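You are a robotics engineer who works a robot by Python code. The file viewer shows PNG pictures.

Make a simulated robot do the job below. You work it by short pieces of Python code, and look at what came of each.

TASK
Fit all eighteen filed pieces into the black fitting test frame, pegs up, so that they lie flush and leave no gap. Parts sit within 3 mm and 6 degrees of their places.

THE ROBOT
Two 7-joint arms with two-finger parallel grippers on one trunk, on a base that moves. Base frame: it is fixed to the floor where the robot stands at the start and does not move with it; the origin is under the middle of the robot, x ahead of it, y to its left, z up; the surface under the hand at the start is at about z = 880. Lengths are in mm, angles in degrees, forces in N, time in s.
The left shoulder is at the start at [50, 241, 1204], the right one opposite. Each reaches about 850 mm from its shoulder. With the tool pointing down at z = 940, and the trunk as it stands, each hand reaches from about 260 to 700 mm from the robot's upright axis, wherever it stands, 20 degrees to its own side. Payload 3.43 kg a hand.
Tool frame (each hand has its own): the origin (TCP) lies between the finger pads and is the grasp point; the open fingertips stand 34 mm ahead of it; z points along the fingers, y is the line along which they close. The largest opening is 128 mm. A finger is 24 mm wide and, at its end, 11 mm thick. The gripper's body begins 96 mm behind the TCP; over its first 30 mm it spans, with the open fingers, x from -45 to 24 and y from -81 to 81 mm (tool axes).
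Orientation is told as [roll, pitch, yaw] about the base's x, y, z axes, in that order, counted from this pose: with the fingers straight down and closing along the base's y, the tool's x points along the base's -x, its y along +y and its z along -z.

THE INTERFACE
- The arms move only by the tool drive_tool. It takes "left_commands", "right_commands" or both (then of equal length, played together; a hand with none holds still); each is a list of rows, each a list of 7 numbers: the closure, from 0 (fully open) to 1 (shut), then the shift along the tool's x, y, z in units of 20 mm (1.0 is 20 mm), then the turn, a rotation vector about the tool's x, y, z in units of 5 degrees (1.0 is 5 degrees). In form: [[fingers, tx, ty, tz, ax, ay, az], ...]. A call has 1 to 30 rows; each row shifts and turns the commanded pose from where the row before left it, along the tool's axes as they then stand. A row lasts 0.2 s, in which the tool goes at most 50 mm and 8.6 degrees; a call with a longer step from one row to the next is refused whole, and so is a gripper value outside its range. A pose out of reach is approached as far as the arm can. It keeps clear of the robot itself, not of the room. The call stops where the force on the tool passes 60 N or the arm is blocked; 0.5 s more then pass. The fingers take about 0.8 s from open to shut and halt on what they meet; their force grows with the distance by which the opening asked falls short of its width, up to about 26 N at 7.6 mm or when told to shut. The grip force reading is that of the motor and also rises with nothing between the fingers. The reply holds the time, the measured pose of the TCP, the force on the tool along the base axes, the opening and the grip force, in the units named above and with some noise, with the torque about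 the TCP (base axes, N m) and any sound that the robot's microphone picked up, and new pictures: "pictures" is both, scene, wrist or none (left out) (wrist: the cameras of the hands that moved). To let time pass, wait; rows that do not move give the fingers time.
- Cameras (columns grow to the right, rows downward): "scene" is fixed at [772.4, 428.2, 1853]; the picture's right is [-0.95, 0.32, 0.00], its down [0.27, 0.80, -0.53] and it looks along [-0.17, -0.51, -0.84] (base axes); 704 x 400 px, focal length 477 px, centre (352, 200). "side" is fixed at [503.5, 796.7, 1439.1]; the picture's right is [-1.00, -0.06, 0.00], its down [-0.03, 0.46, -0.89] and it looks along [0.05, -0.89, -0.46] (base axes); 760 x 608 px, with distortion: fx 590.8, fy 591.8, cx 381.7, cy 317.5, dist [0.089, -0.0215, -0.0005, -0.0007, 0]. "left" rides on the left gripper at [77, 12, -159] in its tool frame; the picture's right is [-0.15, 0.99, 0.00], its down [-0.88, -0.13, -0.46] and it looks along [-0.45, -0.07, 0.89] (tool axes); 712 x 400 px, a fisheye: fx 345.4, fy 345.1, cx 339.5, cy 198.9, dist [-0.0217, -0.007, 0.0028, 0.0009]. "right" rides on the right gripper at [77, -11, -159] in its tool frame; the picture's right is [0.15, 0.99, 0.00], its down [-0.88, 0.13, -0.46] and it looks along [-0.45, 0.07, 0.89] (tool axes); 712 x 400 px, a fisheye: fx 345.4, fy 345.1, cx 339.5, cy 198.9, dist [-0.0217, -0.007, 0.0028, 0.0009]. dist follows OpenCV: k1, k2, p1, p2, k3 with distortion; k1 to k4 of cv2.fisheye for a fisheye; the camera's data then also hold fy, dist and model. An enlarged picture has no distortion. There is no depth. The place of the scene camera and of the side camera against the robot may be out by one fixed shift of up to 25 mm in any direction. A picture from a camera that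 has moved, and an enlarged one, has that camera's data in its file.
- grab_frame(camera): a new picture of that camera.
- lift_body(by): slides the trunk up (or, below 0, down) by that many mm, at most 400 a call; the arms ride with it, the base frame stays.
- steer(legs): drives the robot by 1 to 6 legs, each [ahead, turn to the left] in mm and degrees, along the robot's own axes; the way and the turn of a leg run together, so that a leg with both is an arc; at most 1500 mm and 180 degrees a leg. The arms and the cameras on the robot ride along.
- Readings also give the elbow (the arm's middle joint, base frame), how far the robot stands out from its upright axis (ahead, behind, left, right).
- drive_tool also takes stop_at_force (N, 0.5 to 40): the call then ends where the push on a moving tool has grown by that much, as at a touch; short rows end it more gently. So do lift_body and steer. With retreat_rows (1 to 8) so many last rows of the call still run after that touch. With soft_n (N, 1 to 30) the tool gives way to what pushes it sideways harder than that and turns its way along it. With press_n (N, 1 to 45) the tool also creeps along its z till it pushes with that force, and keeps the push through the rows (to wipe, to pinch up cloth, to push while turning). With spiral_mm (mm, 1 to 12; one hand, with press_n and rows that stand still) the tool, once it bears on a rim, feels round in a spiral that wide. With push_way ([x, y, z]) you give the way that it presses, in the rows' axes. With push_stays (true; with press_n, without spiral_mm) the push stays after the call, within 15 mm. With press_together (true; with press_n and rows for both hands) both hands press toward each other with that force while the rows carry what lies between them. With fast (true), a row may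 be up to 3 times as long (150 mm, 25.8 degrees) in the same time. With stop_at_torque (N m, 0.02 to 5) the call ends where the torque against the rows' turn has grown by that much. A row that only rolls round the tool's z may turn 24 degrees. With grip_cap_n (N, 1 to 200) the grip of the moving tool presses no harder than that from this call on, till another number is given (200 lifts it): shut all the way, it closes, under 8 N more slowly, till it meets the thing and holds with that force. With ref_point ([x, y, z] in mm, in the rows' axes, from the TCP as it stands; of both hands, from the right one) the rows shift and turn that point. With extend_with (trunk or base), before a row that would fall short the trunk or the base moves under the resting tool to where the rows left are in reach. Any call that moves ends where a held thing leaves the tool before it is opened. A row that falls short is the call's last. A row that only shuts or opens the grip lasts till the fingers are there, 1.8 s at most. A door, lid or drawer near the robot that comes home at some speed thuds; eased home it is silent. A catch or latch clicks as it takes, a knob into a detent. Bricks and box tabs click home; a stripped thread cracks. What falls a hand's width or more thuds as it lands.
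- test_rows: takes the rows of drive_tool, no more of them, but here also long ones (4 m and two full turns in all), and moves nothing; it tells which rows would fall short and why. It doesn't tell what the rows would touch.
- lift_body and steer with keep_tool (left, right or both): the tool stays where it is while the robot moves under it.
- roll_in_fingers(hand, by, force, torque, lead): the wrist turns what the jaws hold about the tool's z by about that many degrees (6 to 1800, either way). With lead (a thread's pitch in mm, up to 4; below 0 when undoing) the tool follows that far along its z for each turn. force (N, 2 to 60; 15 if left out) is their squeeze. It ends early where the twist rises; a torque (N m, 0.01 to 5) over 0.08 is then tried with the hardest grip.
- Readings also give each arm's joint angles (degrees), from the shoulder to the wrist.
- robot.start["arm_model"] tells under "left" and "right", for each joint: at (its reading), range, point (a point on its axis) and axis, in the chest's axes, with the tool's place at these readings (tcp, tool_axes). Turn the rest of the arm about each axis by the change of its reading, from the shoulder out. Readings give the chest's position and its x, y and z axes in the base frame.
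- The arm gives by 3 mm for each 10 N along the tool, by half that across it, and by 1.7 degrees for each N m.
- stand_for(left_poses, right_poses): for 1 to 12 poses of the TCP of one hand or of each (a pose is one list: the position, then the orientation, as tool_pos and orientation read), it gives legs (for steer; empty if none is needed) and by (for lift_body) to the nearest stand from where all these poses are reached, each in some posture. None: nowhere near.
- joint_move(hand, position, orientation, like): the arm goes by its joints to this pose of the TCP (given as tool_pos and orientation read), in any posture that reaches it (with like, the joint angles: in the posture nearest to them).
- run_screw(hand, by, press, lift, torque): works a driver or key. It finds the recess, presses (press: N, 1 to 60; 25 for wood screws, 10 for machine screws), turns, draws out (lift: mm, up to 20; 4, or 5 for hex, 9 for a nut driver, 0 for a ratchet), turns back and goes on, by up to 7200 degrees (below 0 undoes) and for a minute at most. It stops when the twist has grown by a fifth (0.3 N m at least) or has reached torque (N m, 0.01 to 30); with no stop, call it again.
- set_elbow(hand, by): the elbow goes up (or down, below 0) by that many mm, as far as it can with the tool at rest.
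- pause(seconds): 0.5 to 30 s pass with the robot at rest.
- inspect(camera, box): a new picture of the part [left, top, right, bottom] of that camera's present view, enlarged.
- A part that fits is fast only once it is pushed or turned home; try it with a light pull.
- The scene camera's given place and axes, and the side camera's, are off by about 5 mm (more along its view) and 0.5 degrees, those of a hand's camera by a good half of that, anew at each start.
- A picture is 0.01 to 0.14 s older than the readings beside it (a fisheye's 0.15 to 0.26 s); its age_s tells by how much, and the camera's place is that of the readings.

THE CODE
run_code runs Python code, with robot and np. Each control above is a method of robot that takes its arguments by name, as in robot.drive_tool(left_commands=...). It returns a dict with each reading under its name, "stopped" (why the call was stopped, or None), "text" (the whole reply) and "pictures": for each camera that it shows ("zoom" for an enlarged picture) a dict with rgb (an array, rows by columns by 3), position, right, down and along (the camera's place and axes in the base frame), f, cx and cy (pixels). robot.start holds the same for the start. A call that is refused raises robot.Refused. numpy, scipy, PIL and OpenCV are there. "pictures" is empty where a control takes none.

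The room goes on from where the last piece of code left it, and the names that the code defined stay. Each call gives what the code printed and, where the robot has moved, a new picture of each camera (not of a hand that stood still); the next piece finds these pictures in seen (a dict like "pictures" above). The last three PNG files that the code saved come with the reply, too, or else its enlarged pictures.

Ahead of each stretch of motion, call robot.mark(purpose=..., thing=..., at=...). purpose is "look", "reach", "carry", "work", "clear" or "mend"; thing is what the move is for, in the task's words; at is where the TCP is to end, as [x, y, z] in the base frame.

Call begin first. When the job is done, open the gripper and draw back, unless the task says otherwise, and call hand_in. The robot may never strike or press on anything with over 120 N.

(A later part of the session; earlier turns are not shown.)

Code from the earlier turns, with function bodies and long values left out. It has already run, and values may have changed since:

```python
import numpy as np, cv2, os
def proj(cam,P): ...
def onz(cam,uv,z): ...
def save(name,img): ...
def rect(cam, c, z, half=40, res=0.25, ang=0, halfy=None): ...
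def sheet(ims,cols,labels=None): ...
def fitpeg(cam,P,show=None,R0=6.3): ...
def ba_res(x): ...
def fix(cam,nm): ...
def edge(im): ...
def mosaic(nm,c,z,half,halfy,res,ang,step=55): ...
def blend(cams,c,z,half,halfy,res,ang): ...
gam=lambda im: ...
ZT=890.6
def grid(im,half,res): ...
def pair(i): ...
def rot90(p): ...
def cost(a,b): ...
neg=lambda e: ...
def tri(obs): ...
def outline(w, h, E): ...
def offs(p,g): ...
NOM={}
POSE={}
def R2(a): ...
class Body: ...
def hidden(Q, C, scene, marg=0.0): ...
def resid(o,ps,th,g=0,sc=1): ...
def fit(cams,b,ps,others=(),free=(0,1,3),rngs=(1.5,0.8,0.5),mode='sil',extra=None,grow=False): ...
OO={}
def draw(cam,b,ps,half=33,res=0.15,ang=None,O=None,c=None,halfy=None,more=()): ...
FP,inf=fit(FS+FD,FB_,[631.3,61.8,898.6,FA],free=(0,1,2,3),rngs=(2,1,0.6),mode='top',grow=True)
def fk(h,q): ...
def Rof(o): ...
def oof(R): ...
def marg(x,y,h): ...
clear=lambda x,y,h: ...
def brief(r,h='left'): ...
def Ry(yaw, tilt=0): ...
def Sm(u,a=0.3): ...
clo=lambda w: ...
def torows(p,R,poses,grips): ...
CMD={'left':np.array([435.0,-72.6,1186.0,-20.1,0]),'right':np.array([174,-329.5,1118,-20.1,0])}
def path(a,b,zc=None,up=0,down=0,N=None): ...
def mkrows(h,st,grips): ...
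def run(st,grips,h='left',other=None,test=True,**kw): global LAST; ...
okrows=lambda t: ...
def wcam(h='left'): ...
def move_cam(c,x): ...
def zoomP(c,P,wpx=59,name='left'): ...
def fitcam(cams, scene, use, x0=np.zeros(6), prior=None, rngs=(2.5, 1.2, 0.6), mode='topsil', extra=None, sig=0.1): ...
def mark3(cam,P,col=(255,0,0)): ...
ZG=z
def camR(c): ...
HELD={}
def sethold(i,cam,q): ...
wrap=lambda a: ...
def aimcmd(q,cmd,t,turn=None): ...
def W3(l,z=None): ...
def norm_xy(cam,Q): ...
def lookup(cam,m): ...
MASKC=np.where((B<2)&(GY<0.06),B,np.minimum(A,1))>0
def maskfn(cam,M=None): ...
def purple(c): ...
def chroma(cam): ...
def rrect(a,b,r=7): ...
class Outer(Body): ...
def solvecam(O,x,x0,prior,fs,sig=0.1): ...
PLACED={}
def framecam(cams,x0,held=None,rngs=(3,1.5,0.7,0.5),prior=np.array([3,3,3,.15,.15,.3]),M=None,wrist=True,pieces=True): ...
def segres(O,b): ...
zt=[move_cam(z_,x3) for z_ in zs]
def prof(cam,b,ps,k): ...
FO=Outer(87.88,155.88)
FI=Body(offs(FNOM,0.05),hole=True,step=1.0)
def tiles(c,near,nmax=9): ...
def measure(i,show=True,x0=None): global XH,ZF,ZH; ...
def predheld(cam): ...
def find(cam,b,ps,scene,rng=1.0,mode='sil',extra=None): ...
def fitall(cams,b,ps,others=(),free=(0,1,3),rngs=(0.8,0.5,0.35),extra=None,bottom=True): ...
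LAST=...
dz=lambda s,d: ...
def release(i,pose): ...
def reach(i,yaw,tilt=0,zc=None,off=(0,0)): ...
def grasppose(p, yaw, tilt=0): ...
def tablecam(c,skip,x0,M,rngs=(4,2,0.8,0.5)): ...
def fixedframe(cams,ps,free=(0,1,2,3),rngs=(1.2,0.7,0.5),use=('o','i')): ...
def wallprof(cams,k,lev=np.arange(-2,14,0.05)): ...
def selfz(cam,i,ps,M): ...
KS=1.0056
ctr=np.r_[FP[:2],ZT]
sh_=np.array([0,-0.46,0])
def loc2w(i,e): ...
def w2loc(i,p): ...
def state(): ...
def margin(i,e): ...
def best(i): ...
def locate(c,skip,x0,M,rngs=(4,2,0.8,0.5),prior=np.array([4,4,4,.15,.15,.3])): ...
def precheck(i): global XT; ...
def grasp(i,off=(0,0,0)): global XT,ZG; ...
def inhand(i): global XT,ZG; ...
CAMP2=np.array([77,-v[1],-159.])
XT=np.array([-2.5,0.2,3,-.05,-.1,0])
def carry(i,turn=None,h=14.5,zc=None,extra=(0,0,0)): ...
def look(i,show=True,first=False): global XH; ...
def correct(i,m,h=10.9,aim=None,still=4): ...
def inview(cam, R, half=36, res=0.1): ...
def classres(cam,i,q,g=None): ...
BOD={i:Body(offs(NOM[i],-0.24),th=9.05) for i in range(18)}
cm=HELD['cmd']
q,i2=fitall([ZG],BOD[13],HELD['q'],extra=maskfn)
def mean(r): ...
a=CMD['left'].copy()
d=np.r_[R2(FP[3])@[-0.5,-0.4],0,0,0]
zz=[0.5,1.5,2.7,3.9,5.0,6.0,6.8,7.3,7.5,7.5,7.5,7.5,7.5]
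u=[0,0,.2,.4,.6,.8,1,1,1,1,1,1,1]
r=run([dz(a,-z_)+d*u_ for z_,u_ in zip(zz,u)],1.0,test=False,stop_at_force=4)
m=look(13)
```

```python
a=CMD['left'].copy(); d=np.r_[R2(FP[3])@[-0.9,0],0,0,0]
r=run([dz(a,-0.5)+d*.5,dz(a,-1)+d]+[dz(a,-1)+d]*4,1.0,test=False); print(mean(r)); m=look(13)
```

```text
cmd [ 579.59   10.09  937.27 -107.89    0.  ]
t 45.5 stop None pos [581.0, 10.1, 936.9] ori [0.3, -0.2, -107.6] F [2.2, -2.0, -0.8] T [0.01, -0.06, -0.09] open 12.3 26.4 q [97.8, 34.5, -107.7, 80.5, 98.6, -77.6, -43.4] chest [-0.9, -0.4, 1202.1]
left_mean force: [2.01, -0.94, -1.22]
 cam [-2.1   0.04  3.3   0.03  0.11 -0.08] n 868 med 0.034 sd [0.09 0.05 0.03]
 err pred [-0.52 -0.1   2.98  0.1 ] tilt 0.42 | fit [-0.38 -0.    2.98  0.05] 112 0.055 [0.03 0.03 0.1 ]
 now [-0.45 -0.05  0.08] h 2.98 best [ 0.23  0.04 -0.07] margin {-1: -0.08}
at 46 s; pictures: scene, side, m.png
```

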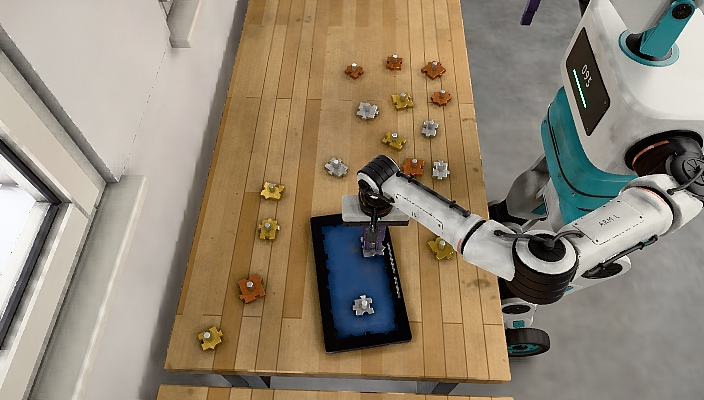

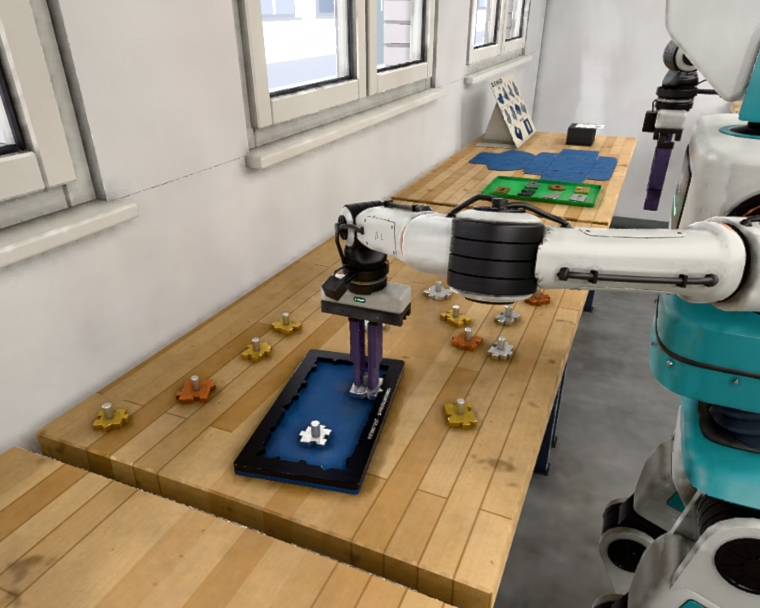

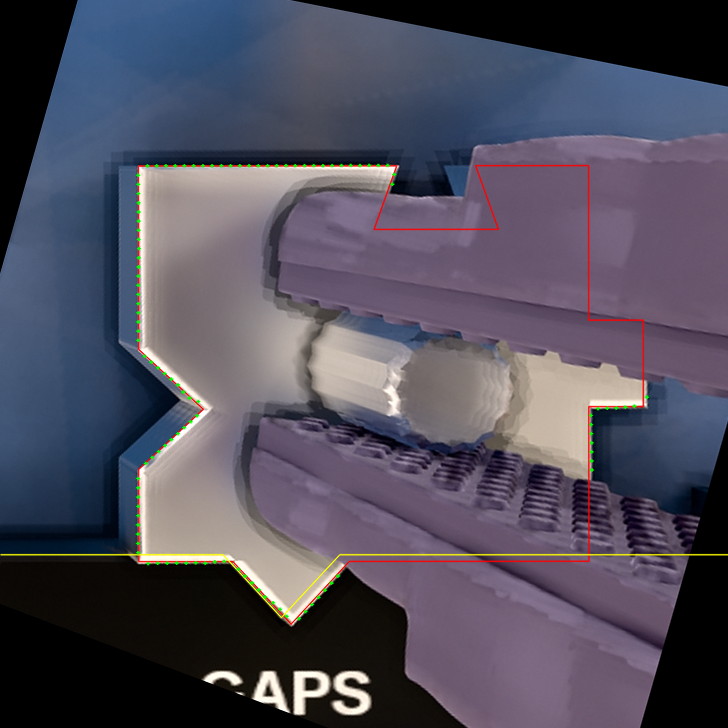

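```python
a=CMD['left'].copy(); d=np.r_[R2(FP[3])@[0.9,0],0,0,0]
r=run([dz(a,-0.5)+d*.5,dz(a,-1.3)+d,dz(a,-2.2)+d,dz(a,-2.8)+d]+[dz(a,-2.8)+d]*4,1.0,test=False); print(mean(r)); m=look(13)
```

```text
cmd [ 580.48    9.93  934.47 -107.89    0.  ]
t 47.2 stop None pos [580.5, 10.6, 933.4] ori [0.3, -0.2, -107.6] F [0.2, -1.0, -2.1] T [0.0, 0.02, 0.0] open 12.3 25.4 q [97.3, 34.3, -107.7, 80.0, 98.5, -77.5, -43.5] chest [-1.0, -0.3, 1202.0]
left_mean force: [-0.01, -0.24, -1.76]
 cam [-2.52 -0.95  2.77 -0.04  0.08  0.05] n 869 med 0.03 sd [0.09 0.05 0.03]
 err pred [-0.41  0.02 -0.66  0.15] tilt 0.37 | fit [-0.26  0.07 -0.66  0.17] 112 0.042 [0.03 0.03 0.09]
 now [-0.34  0.05  0.16] h -0.66 best [ 0.23  0.04 -0.07] margin {-1: -0.01}
at 47 s; pictures: scene, left, side, m.png
```

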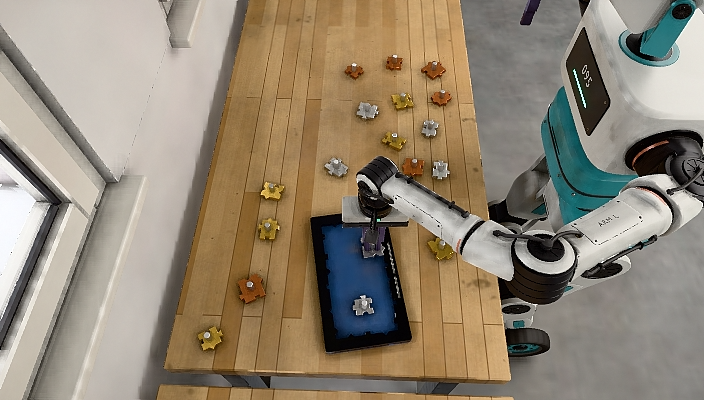

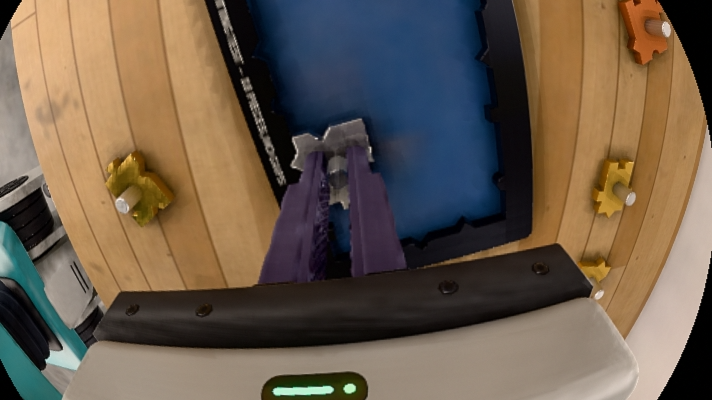

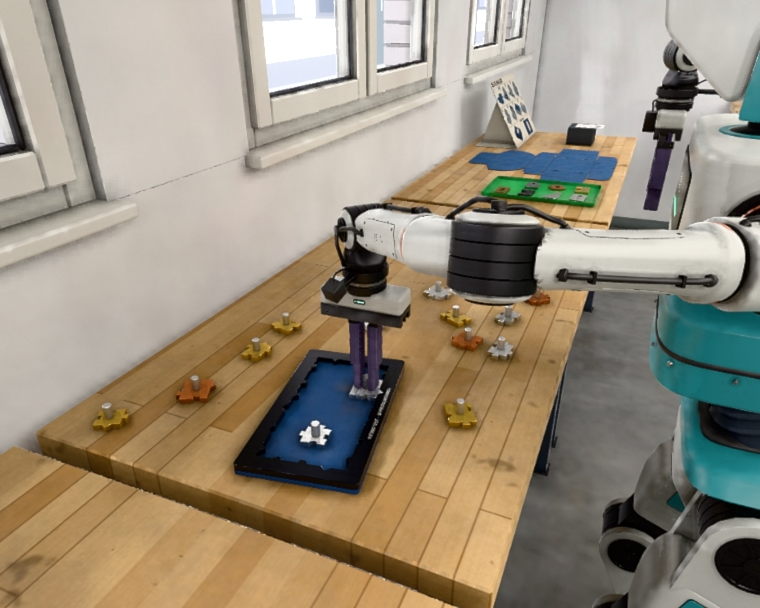

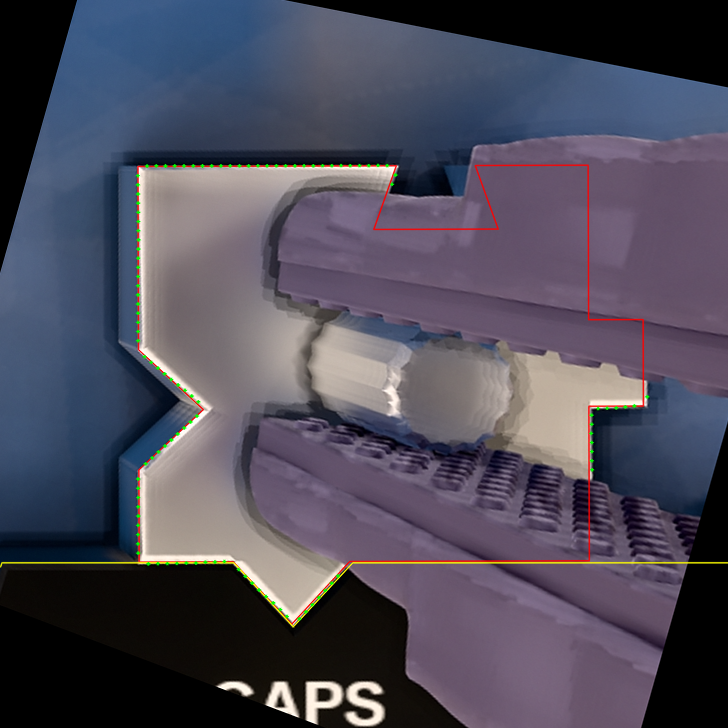

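```python
for mode,bt in(('top',False),('all',True)):
    q,i2=fitall([ZG],BOD[13],HELD['q'],extra=maskfn,free=(0,1,2,3),bottom=bt); print(mode,(q-HELD['q']).round(2),i2['sd'].round(2),i2['med'])
a=CMD['left'].copy(); d=np.r_[R2(FP[3])@[0.3,-0.2],0,0,0]
r=run([dz(a,-0.2)+d,dz(a,-0.7)+d,dz(a,-1.1)+d]+[dz(a,-1.1)+d]*4,1.0,test=False); print(mean(r)); m=look(13)
```

```text
top [-0.2  -0.26  1.   -0.03] [0.03 0.04 0.14 0.05] 0.013717503238030481
all [-0.17 -0.19  0.9  -0.02] [0.03 0.03 0.13 0.04] 0.03288015746901962
cmd [ 580.74    9.68  933.37 -107.89    0.  ]
t 48.7 stop None pos [579.8, 8.9, 933.5] ori [0.3, -0.2, -107.5] F [1.3, 0.4, -0.2] T [0.03, 0.03, 0.03] open 12.3 25.7 q [97.3, 34.2, -107.7, 79.9, 98.5, -77.5, -43.5] chest [-1.1, -0.4, 1202.1]
left_mean force: [0.07, -0.12, -0.88]
 cam [-2.32 -0.7   2.41 -0.03  0.06 -0.02] n 870 med 0.034 sd [0.09 0.05 0.03]
 err pred [-0.28 -0.61 -0.86  0.15] tilt 0.34 | fit [-0.13 -0.5  -0.86  0.04] 96 0.026 [0.02 0.02 0.07]
 now [-0.2  -0.56  0.1 ] h -0.86 best [ 0.23  0.04 -0.07] margin {-1: -0.19}
at 49 s; pictures: scene, side, m.png
```

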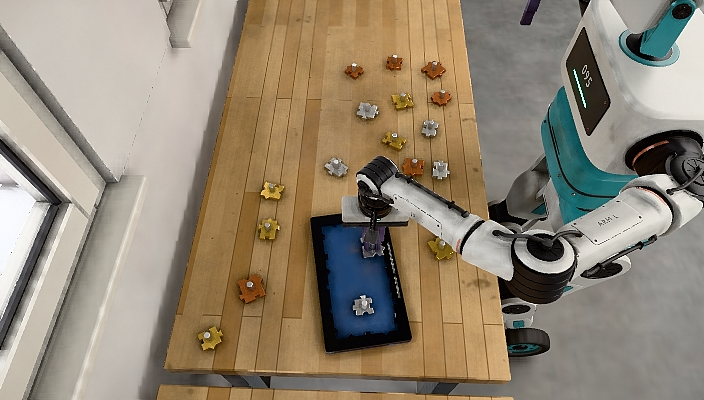

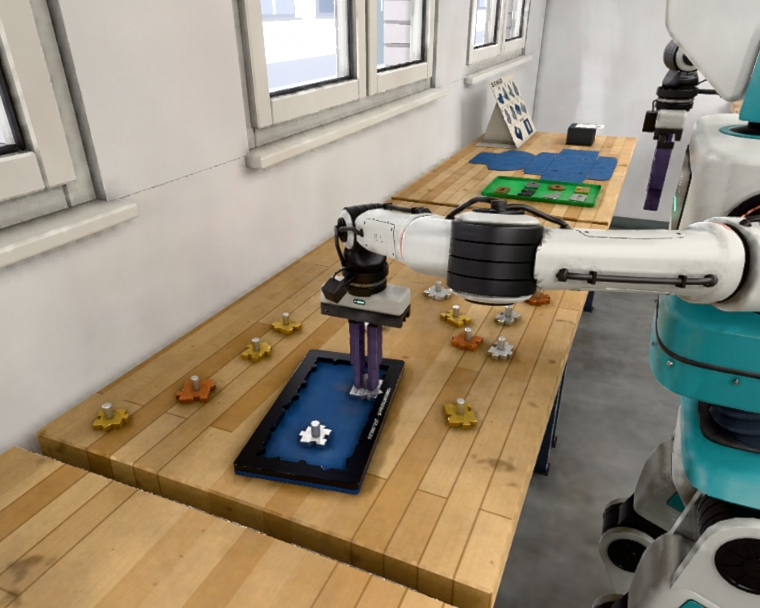

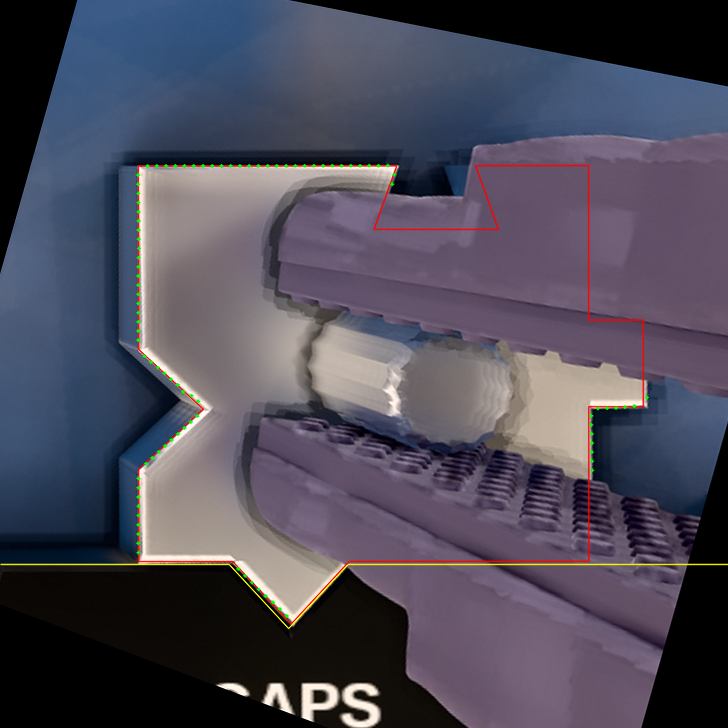

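```python
cm=HELD['cmd']; q,i2=fitall([ZG],BOD[13],HELD['q'],extra=maskfn,free=(0,1,2,3)); sethold(13,ZG,q); HELD['cmd']=cm
m=look(13,False)
def inhand(i):
    global XT,ZG
    c=wcam(); z=zoomP(c,POSE[i][:3],56); p=POSE[i]
    q,inf=fitall([move_cam(z,XT)],BOD[i],p,rngs=(2.5,1.2,.6),extra=maskfn); x0=XT.copy(); x0[:2]-=q[:2]-p[:2]
    x,inf=locate(c,[i],x0,MASKC); z0=move_cam(z,x)
    q,i2=fitall([z0],BOD[i],p,rngs=(2,1,.6),extra=maskfn)
    q,i2=fitall([z0],BOD[i],q,rngs=(.6,.4,.35),extra=maskfn,free=(0,1,2,3)); q2,i3=fitall([z0],BOD[i],q,rngs=(.4,.35),extra=maskfn,free=(0,1,2,3),bottom=False)
    print(' cam',x.round(2),inf['ids'],len(inf['fr']),'n',inf['n'],'med',round(inf['med'],3),'sd',inf['sd'][:3].round(2))
    print(' in hand',(q-p).round(2),'n',i2['n'],'med',round(i2['med'],3),i2['sd'].round(2),'| top only',(q2-p).round(2),round(i3['med'],3),i3['sd'][2].round(2))
    w1=1/(i2['sd'][2]**2+.15**2); w2=(1/.25**2 if len(inf['ids'])>=2 else 1/.8**2); zf=(q[2]*w1+ZT*w2)/(w1+w2)
    q[:3]=z0['position']+(q[:3]-z0['position'])*(zf-z0['position'][2])/(q[2]-z0['position'][2])
    q,i2=fitall([z0],BOD[i],q,rngs=(.35,),extra=maskfn)
    XT=x; ZG=z0; sethold(i,z0,q); a=CMD['left']
    print(' used dz',round(zf-ZT,2),'tool coords',(Ry(a[3],a[4]).T@(q[:3]-z0['position'])+CAMP2).round(2))
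    save('g.png',draw(z0,BOD[i],q,36,0.12,O=i2['O'],ang=a[3])); return q
r=release(13,m)
r=reach(9,-100)
XT=np.array([-2.,0,3,0,0,0]); sc,d,e=precheck(9)
```

```text
cam [-2.33 -0.7   2.41 -0.03  0.06 -0.02] n 869 med 0.033 sd [0.09 0.05 0.03]
 err pred [-0.19 -0.36  0.03  0.13] tilt 0.34 | fit [-0.11 -0.28  0.03  0.05] 113 0.024 [0.02 0.02 0.06]
 now [-0.15 -0.32  0.09] h 0.03 best [ 0.23  0.04 -0.07] margin {-1: 0.02}
cmd [ 580.74    9.68  965.37 -107.89    0.  ]
t 50.7 stop None pos [580.7, 9.4, 965.9] ori [0.2, -0.2, -107.9] F [-0.5, 0.1, 0.4] T [-0.01, 0.03, -0.04] open 20.4 0.0 q [100.9, 34.3, -107.4, 80.2, 100.9, -80.3, -44.2] chest [0.3, -0.3, 1201.0]
cmd [ 343.26 -140.13  957.   -100.      0.  ]
t 53.2 stop None pos [345.0, -139.5, 956.7] ori [0.2, 0.0, -100.2] F [-0.4, -0.6, -0.2] T [-0.01, -0.01, 0.03] open 30.3 0.0 q [103.3, 10.3, -105.3, 103.6, 99.9, -74.7, 10.1] chest [0.2, -0.4, 1201.5]
 pre: score 163 n 168 med 0.028 shift [-0.8   0.58  0.   -0.05] tcp-cmd [-1.88 -0.18  2.6 ]
at 53 s; pictures: scene, left, side, p.png
```

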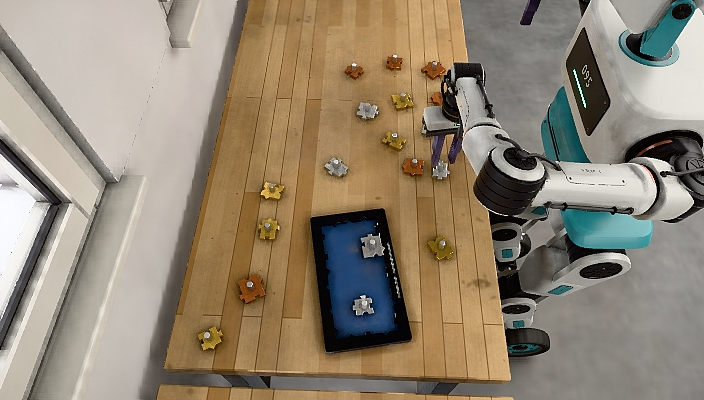

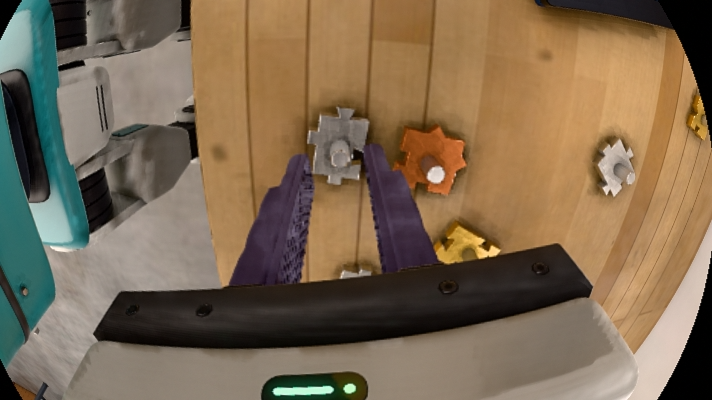

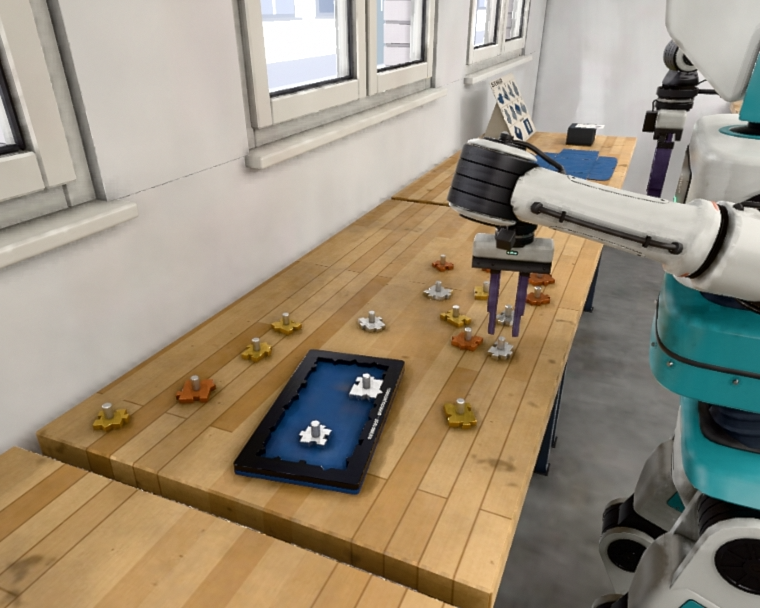

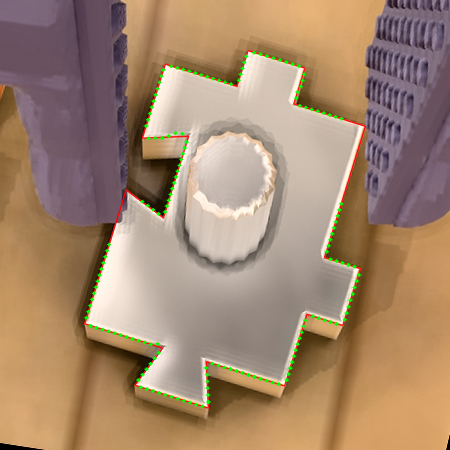

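```python
q=grasp(9,off=(-e[0],-e[1],-2.0))
if 10<LAST['left_opening']<14:
    r=carry(9,turn=107,h=14)
    if r: m=look(9,first=True)
```

```text
cmd [ 345.14 -139.95  926.   -100.      0.  ]
t 54.5 stop None pos [344.9, -140.0, 927.8] ori [0.1, 0.1, -100.2] F [0.4, 0.1, 5.2] T [0.03, 0.02, -0.03] open 11.7 26.0 q [100.2, 9.6, -107.5, 102.6, 96.7, -72.7, 10.4] chest [0.3, 0.4, 1202.2]
 cam [-2.48 -0.29  3.12 -0.    0.04  0.14] [8, 10] 0 n 383 med 0.046 sd [0.07 0.1  0.12]
 in hand [-0.07 -0.24  0.27  0.14] n 136 med 0.03 [0.02 0.04 0.14 0.05] | top only [-0.05 -0.18  0.38  0.14] 0.011 0.14
 used dz 0.16 tool coords [ 1.17  0.18 40.76]
cmd [606.08 142.16 947.84   6.9    0.  ]
t 59.4 stop None pos [606.4, 142.9, 946.0] ori [-0.2, -0.2, 6.8] F [-0.5, -0.1, -1.0] T [-0.02, -0.02, 0.01] open 11.7 26.4 q [105.9, 50.6, -117.9, 84.0, 101.8, -75.6, 56.6] chest [-0.0, -0.0, 1202.8]
 cam [-3.16 -0.1   3.   -0.08  0.18 -0.14] n 1367 med 0.07 sd [0.03 0.04 0.02]
 err pred [ 3.600e-01 -1.400e-01  1.145e+01  1.000e-02] tilt 0.24 | fit [ 0.26 -0.18 11.45 -0.07] 98 0.029 [0.02 0.03 0.08]
 now [ 0.31 -0.16 -0.03] h 11.45 best [0.07 0.04 0.1 ] margin {-1: 0.16, 11: 0.25}
at 59 s; pictures: scene, left, side, g.png, m.png
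```

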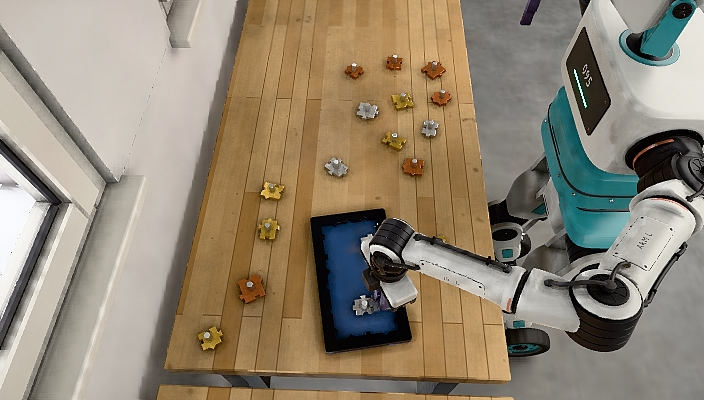

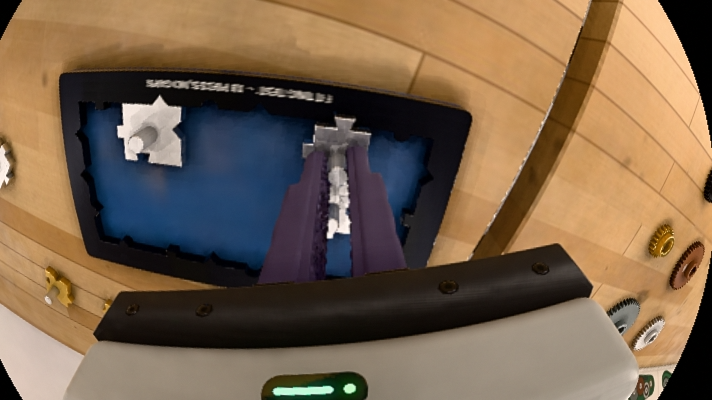

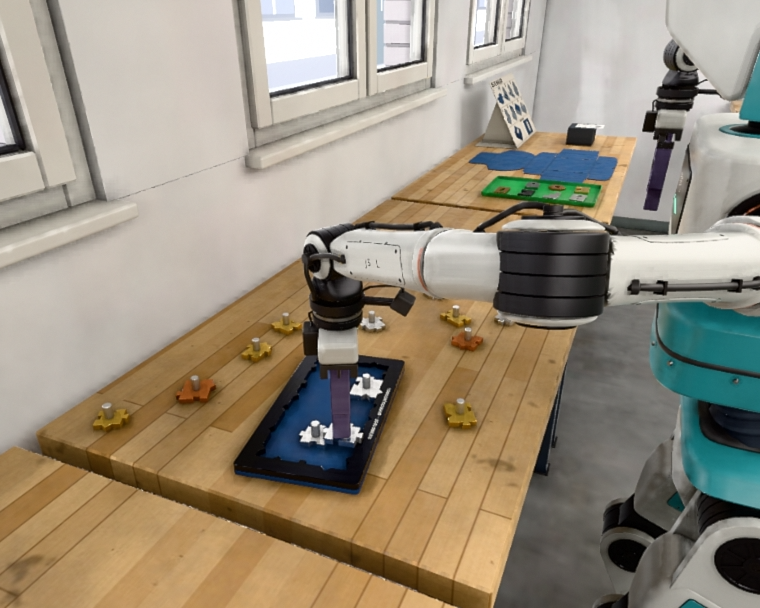

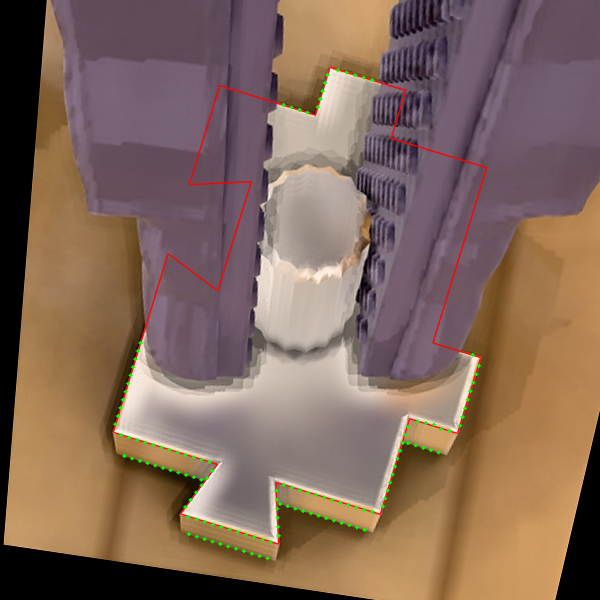

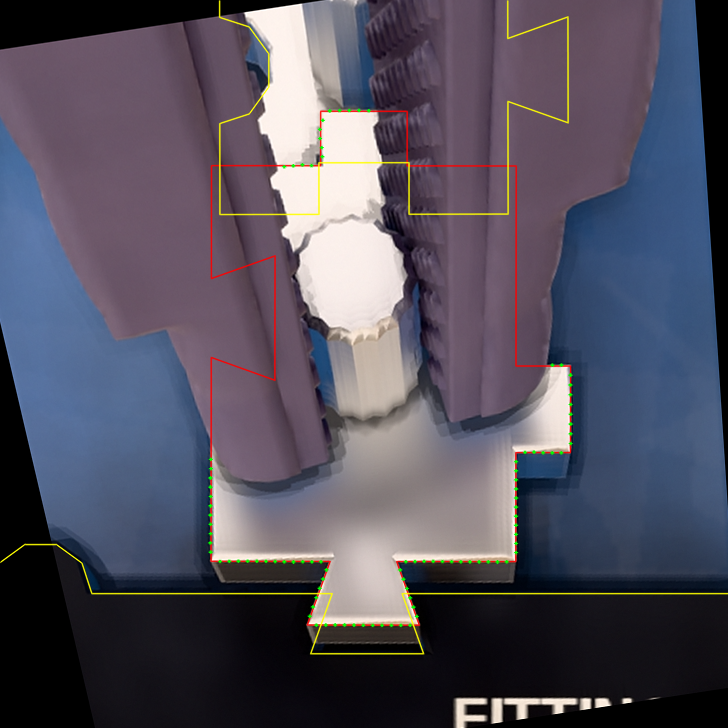

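```python
O=ZF[2]['O']; print('outer',segres(O,FO)); print('inner',segres(O,FI))
for j in PLACED:
    try: print(j,segres(O,BOD[j]))
    except Exception as ex: print(j,'none')
def survey(cams,x,M=None,held=None,ids=None):
    out={}
    for j,p in PLACED.items():
        if ids is not None and j not in ids: continue
        cc=[move_cam(c_,x) for c_ in cams]; cc=[c_ for c_ in cc if (np.abs(proj(c_,p[:3])-356)<400).all()]
        if not cc: continue
        oth=[(BOD[k],pp) for k,pp in PLACED.items() if k!=j and np.linalg.norm(pp[:2]-p[:2])<75]+([held] if held else [])
        try: q,i2=fitall(cc,BOD[j],p,oth,rngs=(.6,.4,.3),extra=lambda c_:maskfn(c_,M),bottom=False)
        except Exception as ex: continue
        print('  ',j,'was',w2loc(j,p).round(2),'seen',w2loc(j,q).round(2),i2['n'],round(i2['med'],3),i2['sd'].round(2)); out[j]=(q,i2)
    return out
x,inf=framecam(ZF[0],ZF[1],held=(BOD[9],m),pieces=False,rngs=(.7,.5)); print(x.round(2),inf['med'],segres(inf['O'],FO)); print(w2loc(9,predheld(move_cam(ZF[0][-1],x))[0]))
o=survey(ZF[0],x,held=(BOD[9],m))
ims=[move_cam(z_,x) for z_ in ZF[0]]
def frameview(ims,O,res=.22):
    im=gam(blend(ims,FP,FP[2],100,165,res,FP[3])).astype(np.uint8).copy()
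    for o in O:
        l=(o['F'][:,:2]-FP[:2])@R2(FP[3]); r=resid(o,o['ps'],0)
        for a_,r_ in zip(l,r): cv2.circle(im,(int((165-a_[1])/res),int((100-a_[0])/res)),2,(0,255,0) if abs(r_)<.15 else (255,0,0),-1)
    return im
save('b.png',frameview(ims,inf['O']))
```

```text
outer {0: -0.1, 2: 0.02, 6: 0.03}
inner {0: 0.31, 1: -0.24, 2: -0.0, 3: 0.15, 4: -0.13, 5: -0.07, 6: -0.02, 8: -0.09, 10: -0.09, 11: -0.13, 12: 0.03, 13: -0.12, 14: -0.11, 15: 0.07, 16: 0.21, 18: -0.1, 19: 0.28, 22: 0.16, 23: -0.06, 24: -0.14, 25: -0.11, 26: 0.19, 27: -0.0, 28: 0.1, 29: -0.07, 30: 0.04, 43: 0.09, 44: 0.02, 45: 0.0, 46: -0.08, 47: -0.03, 48: -0.05, 49: -0.22, 50: -0.11, 51: -0.29, 52: -0.24, 53: -0.16, 54: -0.03, 63: 0.12, 66: 0.11, 67: 0.31, 68: 0.04, 69: -0.53, 70: 0.01, 71: -0.47, 72: 0.39, 73: -0.02}
11 {18: -0.13}
13 {0: -0.38, 1: 0.02, 2: -0.36, 3: -0.14, 4: -0.13, 5: 0.05, 6: -0.05, 7: -0.04, 8: 0.04, 9: 0.03, 10: 0.06, 11: 0.14, 12: 0.02, 13: 0.29, 14: 0.06, 15: -0.11, 17: 0.28}
[-2.77  0.19  2.9  -0.15  0.27 -0.09] 0.046497082020308764 {0: -0.07, 2: -0.0, 6: 0.04}
[ 0.44932339 -0.01262358  0.06071907]
   11 was [-0.2   0.39  0.1 ] seen [0.76 0.38 2.43] 5 0.023 [1.24 0.12 4.37]
   13 was [-0.15 -0.32  0.09] seen [ 0.22 -0.12 -0.32] 347 0.045 [0.01 0.02 0.03]
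at 59 s; pictures: b.png
```

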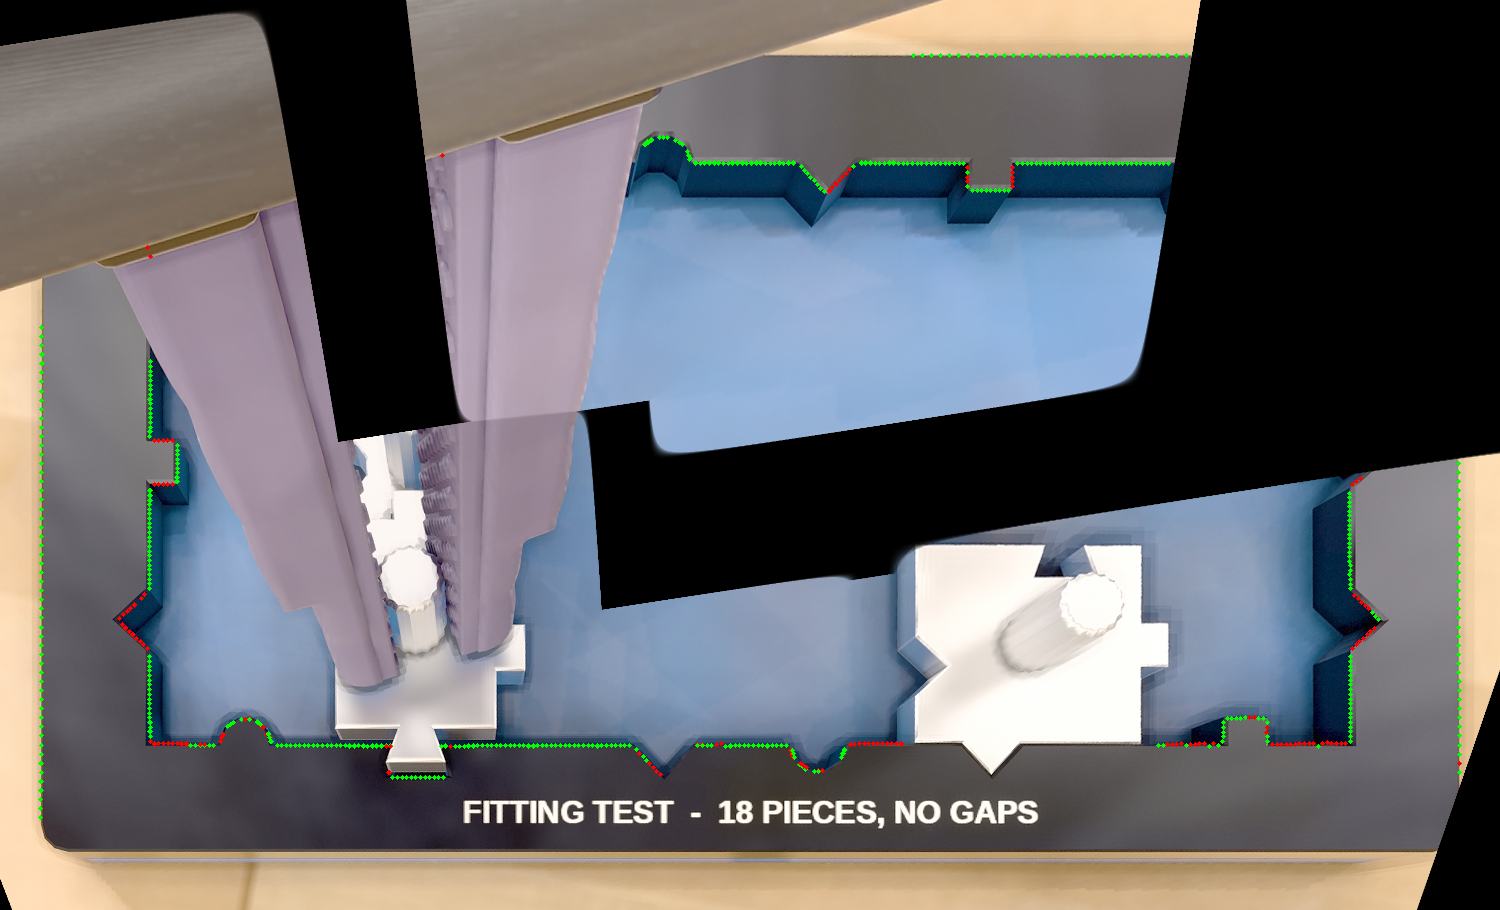

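```python
import time
time.sleep(0.8)
qp,q=measure(9,False); m=(qp+q)/2
x,inf=framecam(ZF[0],ZF[1],held=(BOD[9],m),pieces=False,rngs=(.7,.5)); print(x.round(2),inf['med'],segres(inf['O'],FO),segres(inf['O'],FI)); print(w2loc(9,predheld(move_cam(ZF[0][-1],x))[0]))
o=survey(ZF[0],x,held=(BOD[9],m))
save('b.png',frameview([move_cam(z_,x) for z_ in ZF[0]],inf['O']))
```

```text
cam [-3.14 -0.09  3.   -0.08  0.19 -0.14] n 1369 med 0.07 sd [0.04 0.04 0.02]
 err pred [ 3.700e-01 -1.400e-01  1.145e+01  1.000e-02] tilt 0.23 | fit [ 0.26 -0.18 11.45 -0.07] 98 0.029 [0.02 0.03 0.08]
[-2.76  0.19  2.9  -0.15  0.27 -0.09] 0.04744952235264866 {0: -0.07, 2: -0.0, 6: 0.04} {0: 0.32, 1: -0.21, 2: -0.01, 3: 0.14, 4: -0.16, 5: -0.11, 6: -0.02, 8: -0.06, 10: -0.04, 11: -0.14, 13: -0.02, 14: -0.16, 15: 0.09, 16: 0.27, 18: 0.02, 19: 0.41, 22: 0.32, 23: -0.01, 24: 0.07, 25: -0.11, 26: 0.41, 27: -0.0, 28: 0.29, 29: -0.26, 30: 0.1, 31: 0.25, 43: 0.02, 44: -0.21, 45: -0.04, 46: 0.2, 47: -0.02, 48: -0.22, 49: -0.04, 50: -0.05, 51: -0.07, 52: -0.04, 53: -0.05, 54: -0.07, 66: 0.09, 67: 0.16, 68: 0.0, 69: -0.4, 70: 0.0, 71: -0.41, 72: 0.33, 73: -0.03}
[ 0.44957883 -0.01225152  0.06212993]
   11 was [-0.2   0.39  0.1 ] seen [0.76 0.38 2.45] 5 0.023 [1.24 0.11 4.37]
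   13 was [-0.15 -0.32  0.09] seen [ 0.22 -0.12 -0.32] 347 0.045 [0.01 0.02 0.03]
at 59 s; pictures: b.png
```

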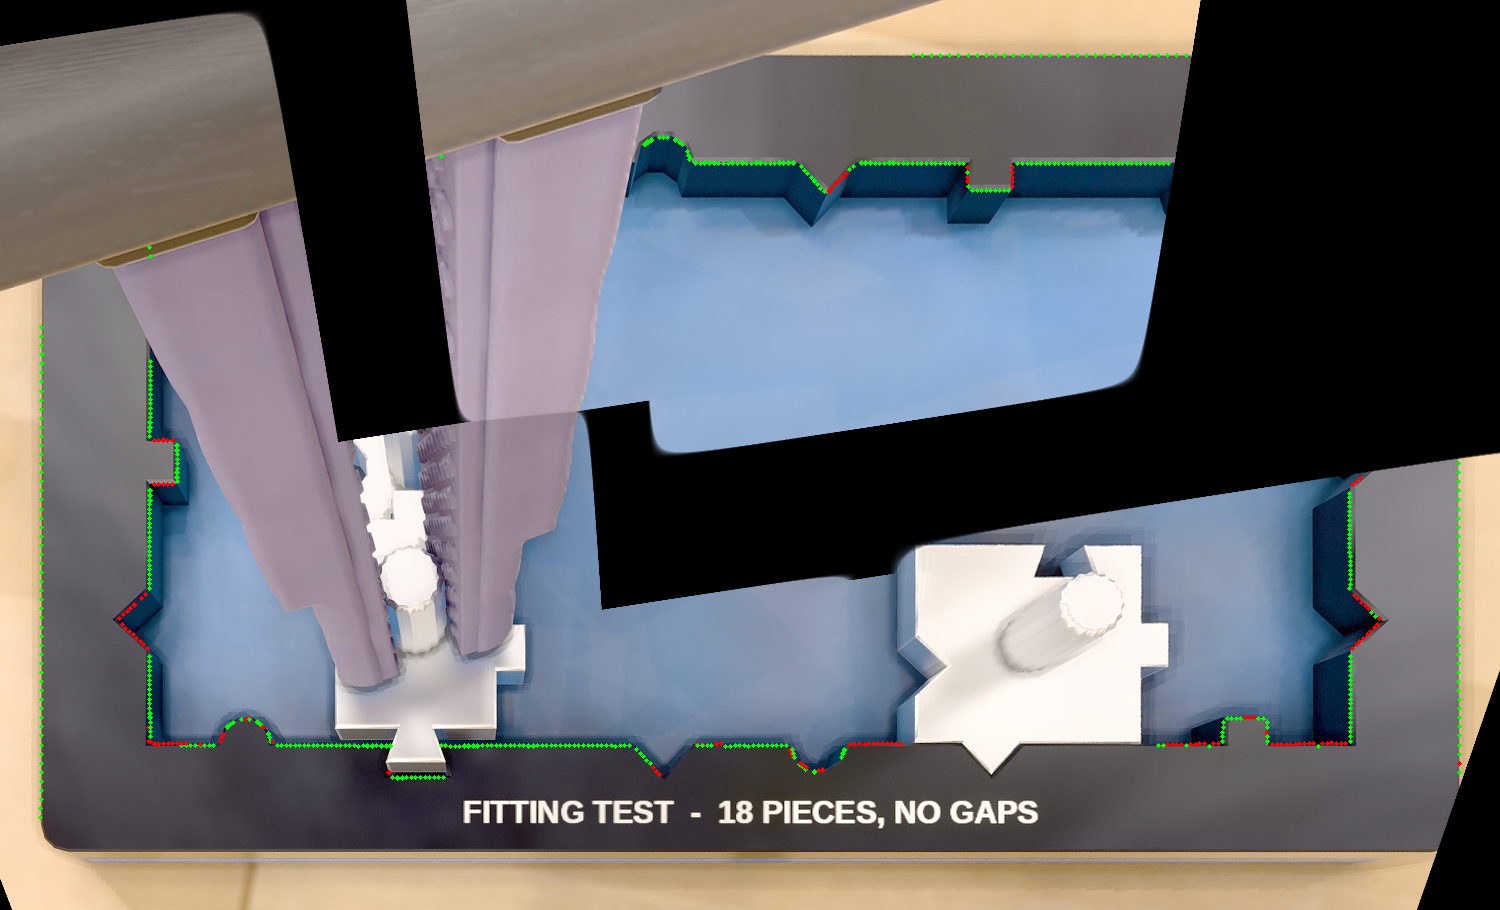

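```python
cams=[move_cam(z_,x) for z_ in ZF[0]]
def patch(cams,l,half=8,res=0.04,z=None):
    P=W3(l); cb=max(cams,key=lambda c_:-np.abs(proj(c_,P)-356).max()); im=np.ascontiguousarray(gam(rect(cb,P,FP[2],half,res,FP[3])).astype(np.uint8))
    for b in(FI,FO):
        q=b.poly-np.array(l); pts=np.c_[(half-q[:,1])/res,(half-q[:,0])/res]
        for a_,b_ in zip(pts,np.roll(pts,-1,0)):
            n=int(np.linalg.norm(b_-a_)/25)+1
            for u in np.linspace(0,1,n): cv2.circle(im,tuple(int(v) for v in a_+(b_-a_)*u),1,(255,0,0),-1)
    return im
save('a.png',sheet([patch(cams,l) for l in((-62,124),(-64,100),(-66,73),(-66,19),(-66,-15),(-37,134),(-2,129),(-88,60))],4))
```

```text
at 59 s; pictures: a.png
```

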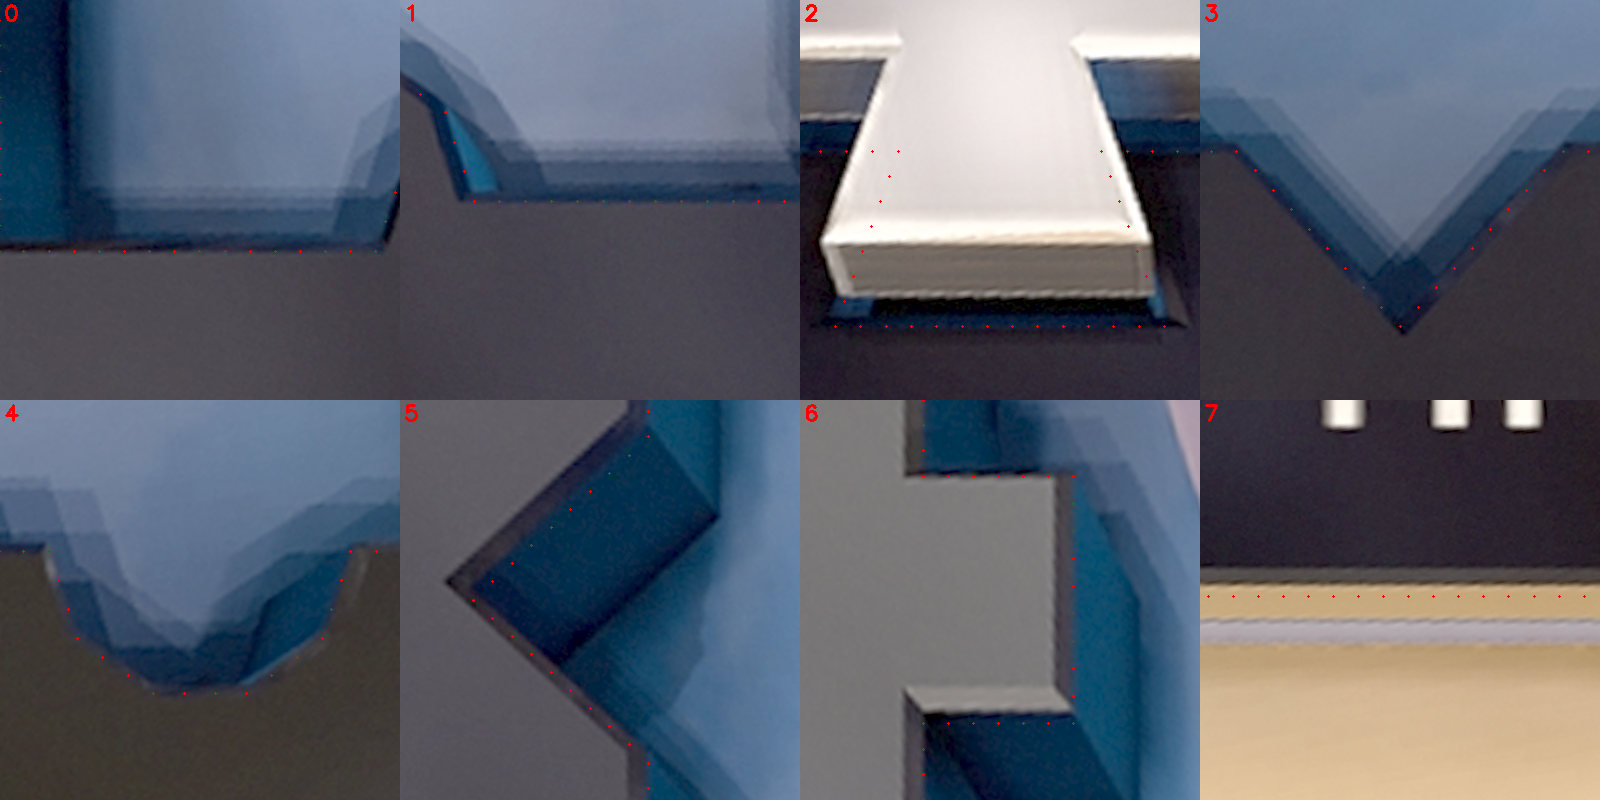

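```python
TXT=None
def sub(o,k): return {a:(v[k] if a in('P','N','K','lev','d','w','F') else v) for a,v in o.items()}
def framecam(cams,x0,held=None,rngs=(3,1.5,0.7,0.45,0.35),prior=np.array([3,3,3,.15,.15,.3]),M=None,wrist=True,pieces=False):
    x=np.array(x0,float); x0=x.copy(); ch=[chroma(c)['rgb'] for c in cams]
    sc=[(FI,FP)]+[(BOD[j],p) for j,p in PLACED.items()]+([held] if held else []); FT_=FP+[0,0,.6,0]; tsh=None
    for it,rng in enumerate(rngs):
        O=[]
        if TXT is not None and it==1: tsh=textshift([move_cam(c0,x) for c0 in cams],M,sc)
        if tsh is not None and it==1: x[:2]-=R2(FP[3])@np.array([0,tsh[1]]); print('  text shift',np.round(tsh,2))
        for c0,cr in zip(cams,ch):
            c=move_cam(c0,x); ex=maskfn(c,M) if wrist else None; c2=dict(c);c2['rgb']=cr
            def ex2(Q,C):
                h=ex(Q,C) if ex else np.zeros(len(Q),bool)
                for j,p in PLACED.items(): h|=BOD[j].dist((Q[:,:2]-p[:2])@R2(p[3]))<3
                return h
            cg=dict(c); cg['rgb']=gam(c['rgb'].astype(np.float32))
            L=[(cg,FO,FP,'topsil',ex,sc[1:],rng),(cg,FO,FP,'crease',ex,sc[1:],rng),(c2,FI,FP,'crease',ex2,sc,rng)]
            if tsh is not None: L.append((c,TXT,FT_,'sil',ex,sc[1:],min(rng,.45)))
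            for cc,b,ps,mode,e,s_,rg in L:
                o=find(cc,b,ps,s_,rg,mode,e)
                if o is not None and len(o['P']):
                    if b is TXT: o['w']=o['w']*0.5
                    o['b']=b;o['ps']=ps;o['cam0']=c0;o['mode']=mode;O.append(o)
        s=solvecam(O,x,x0,prior,max(0.08,rng*0.15)); x=s.x
    return x,dict(O=O,n=len(s.fun),med=float(np.median(np.abs(s.fun))),sd=np.sqrt(np.diag(np.linalg.pinv(s.jac.T@s.jac)))*0.1)
x,inf=framecam(ZF[0],ZF[1],held=(BOD[9],m)); print(x.round(2),inf['med'],inf['sd'].round(3),segres(inf['O'],FO),segres(inf['O'],FI)); print(w2loc(9,predheld(move_cam(ZF[0][-1],x))[0]))
cams=[move_cam(z_,x) for z_ in ZF[0]]
TC=np.array([-76.,0]); TI=blend(cams,W3(TC),FP[2]+.6,5,68,.08,FP[3]).mean(-1)
g=cv2.GaussianBlur(TI.astype(np.float32),(0,0),1.2); gx_=cv2.Sobel(g,cv2.CV_32F,1,0)/8; gy_=cv2.Sobel(g,cv2.CV_32F,0,1)/8
from skimage import measure as skm
```

```text
[-4.02  0.37  2.58 -0.19  0.04 -0.07] 0.019410213854390065 [0.029 0.059 0.031 0.011 0.007 0.005] {0: -0.0, 2: -0.01, 4: -0.0, 6: 0.05} {5: -0.18, 18: -0.09, 23: 0.04, 27: 0.04, 28: 0.05, 29: -0.03, 30: 0.03, 31: -0.02, 43: 0.04, 45: 0.02, 46: 0.03, 47: 0.02, 48: -0.09, 49: -0.06, 50: 0.01, 51: -0.09, 52: -0.03, 53: -0.01, 54: -0.01, 63: -0.16, 66: 0.01, 68: -0.05, 69: 0.0, 70: -0.02, 71: -0.07, 73: -0.0}
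[-0.0372645  -0.02645758  0.08053963]
Traceback (most recent call last):
  File "code58", line 31, in <module>
    from skimage import measure as skm
ModuleNotFoundError: No module named 'skimage'
at 59 s; pictures: none, as the robot has not moved
```

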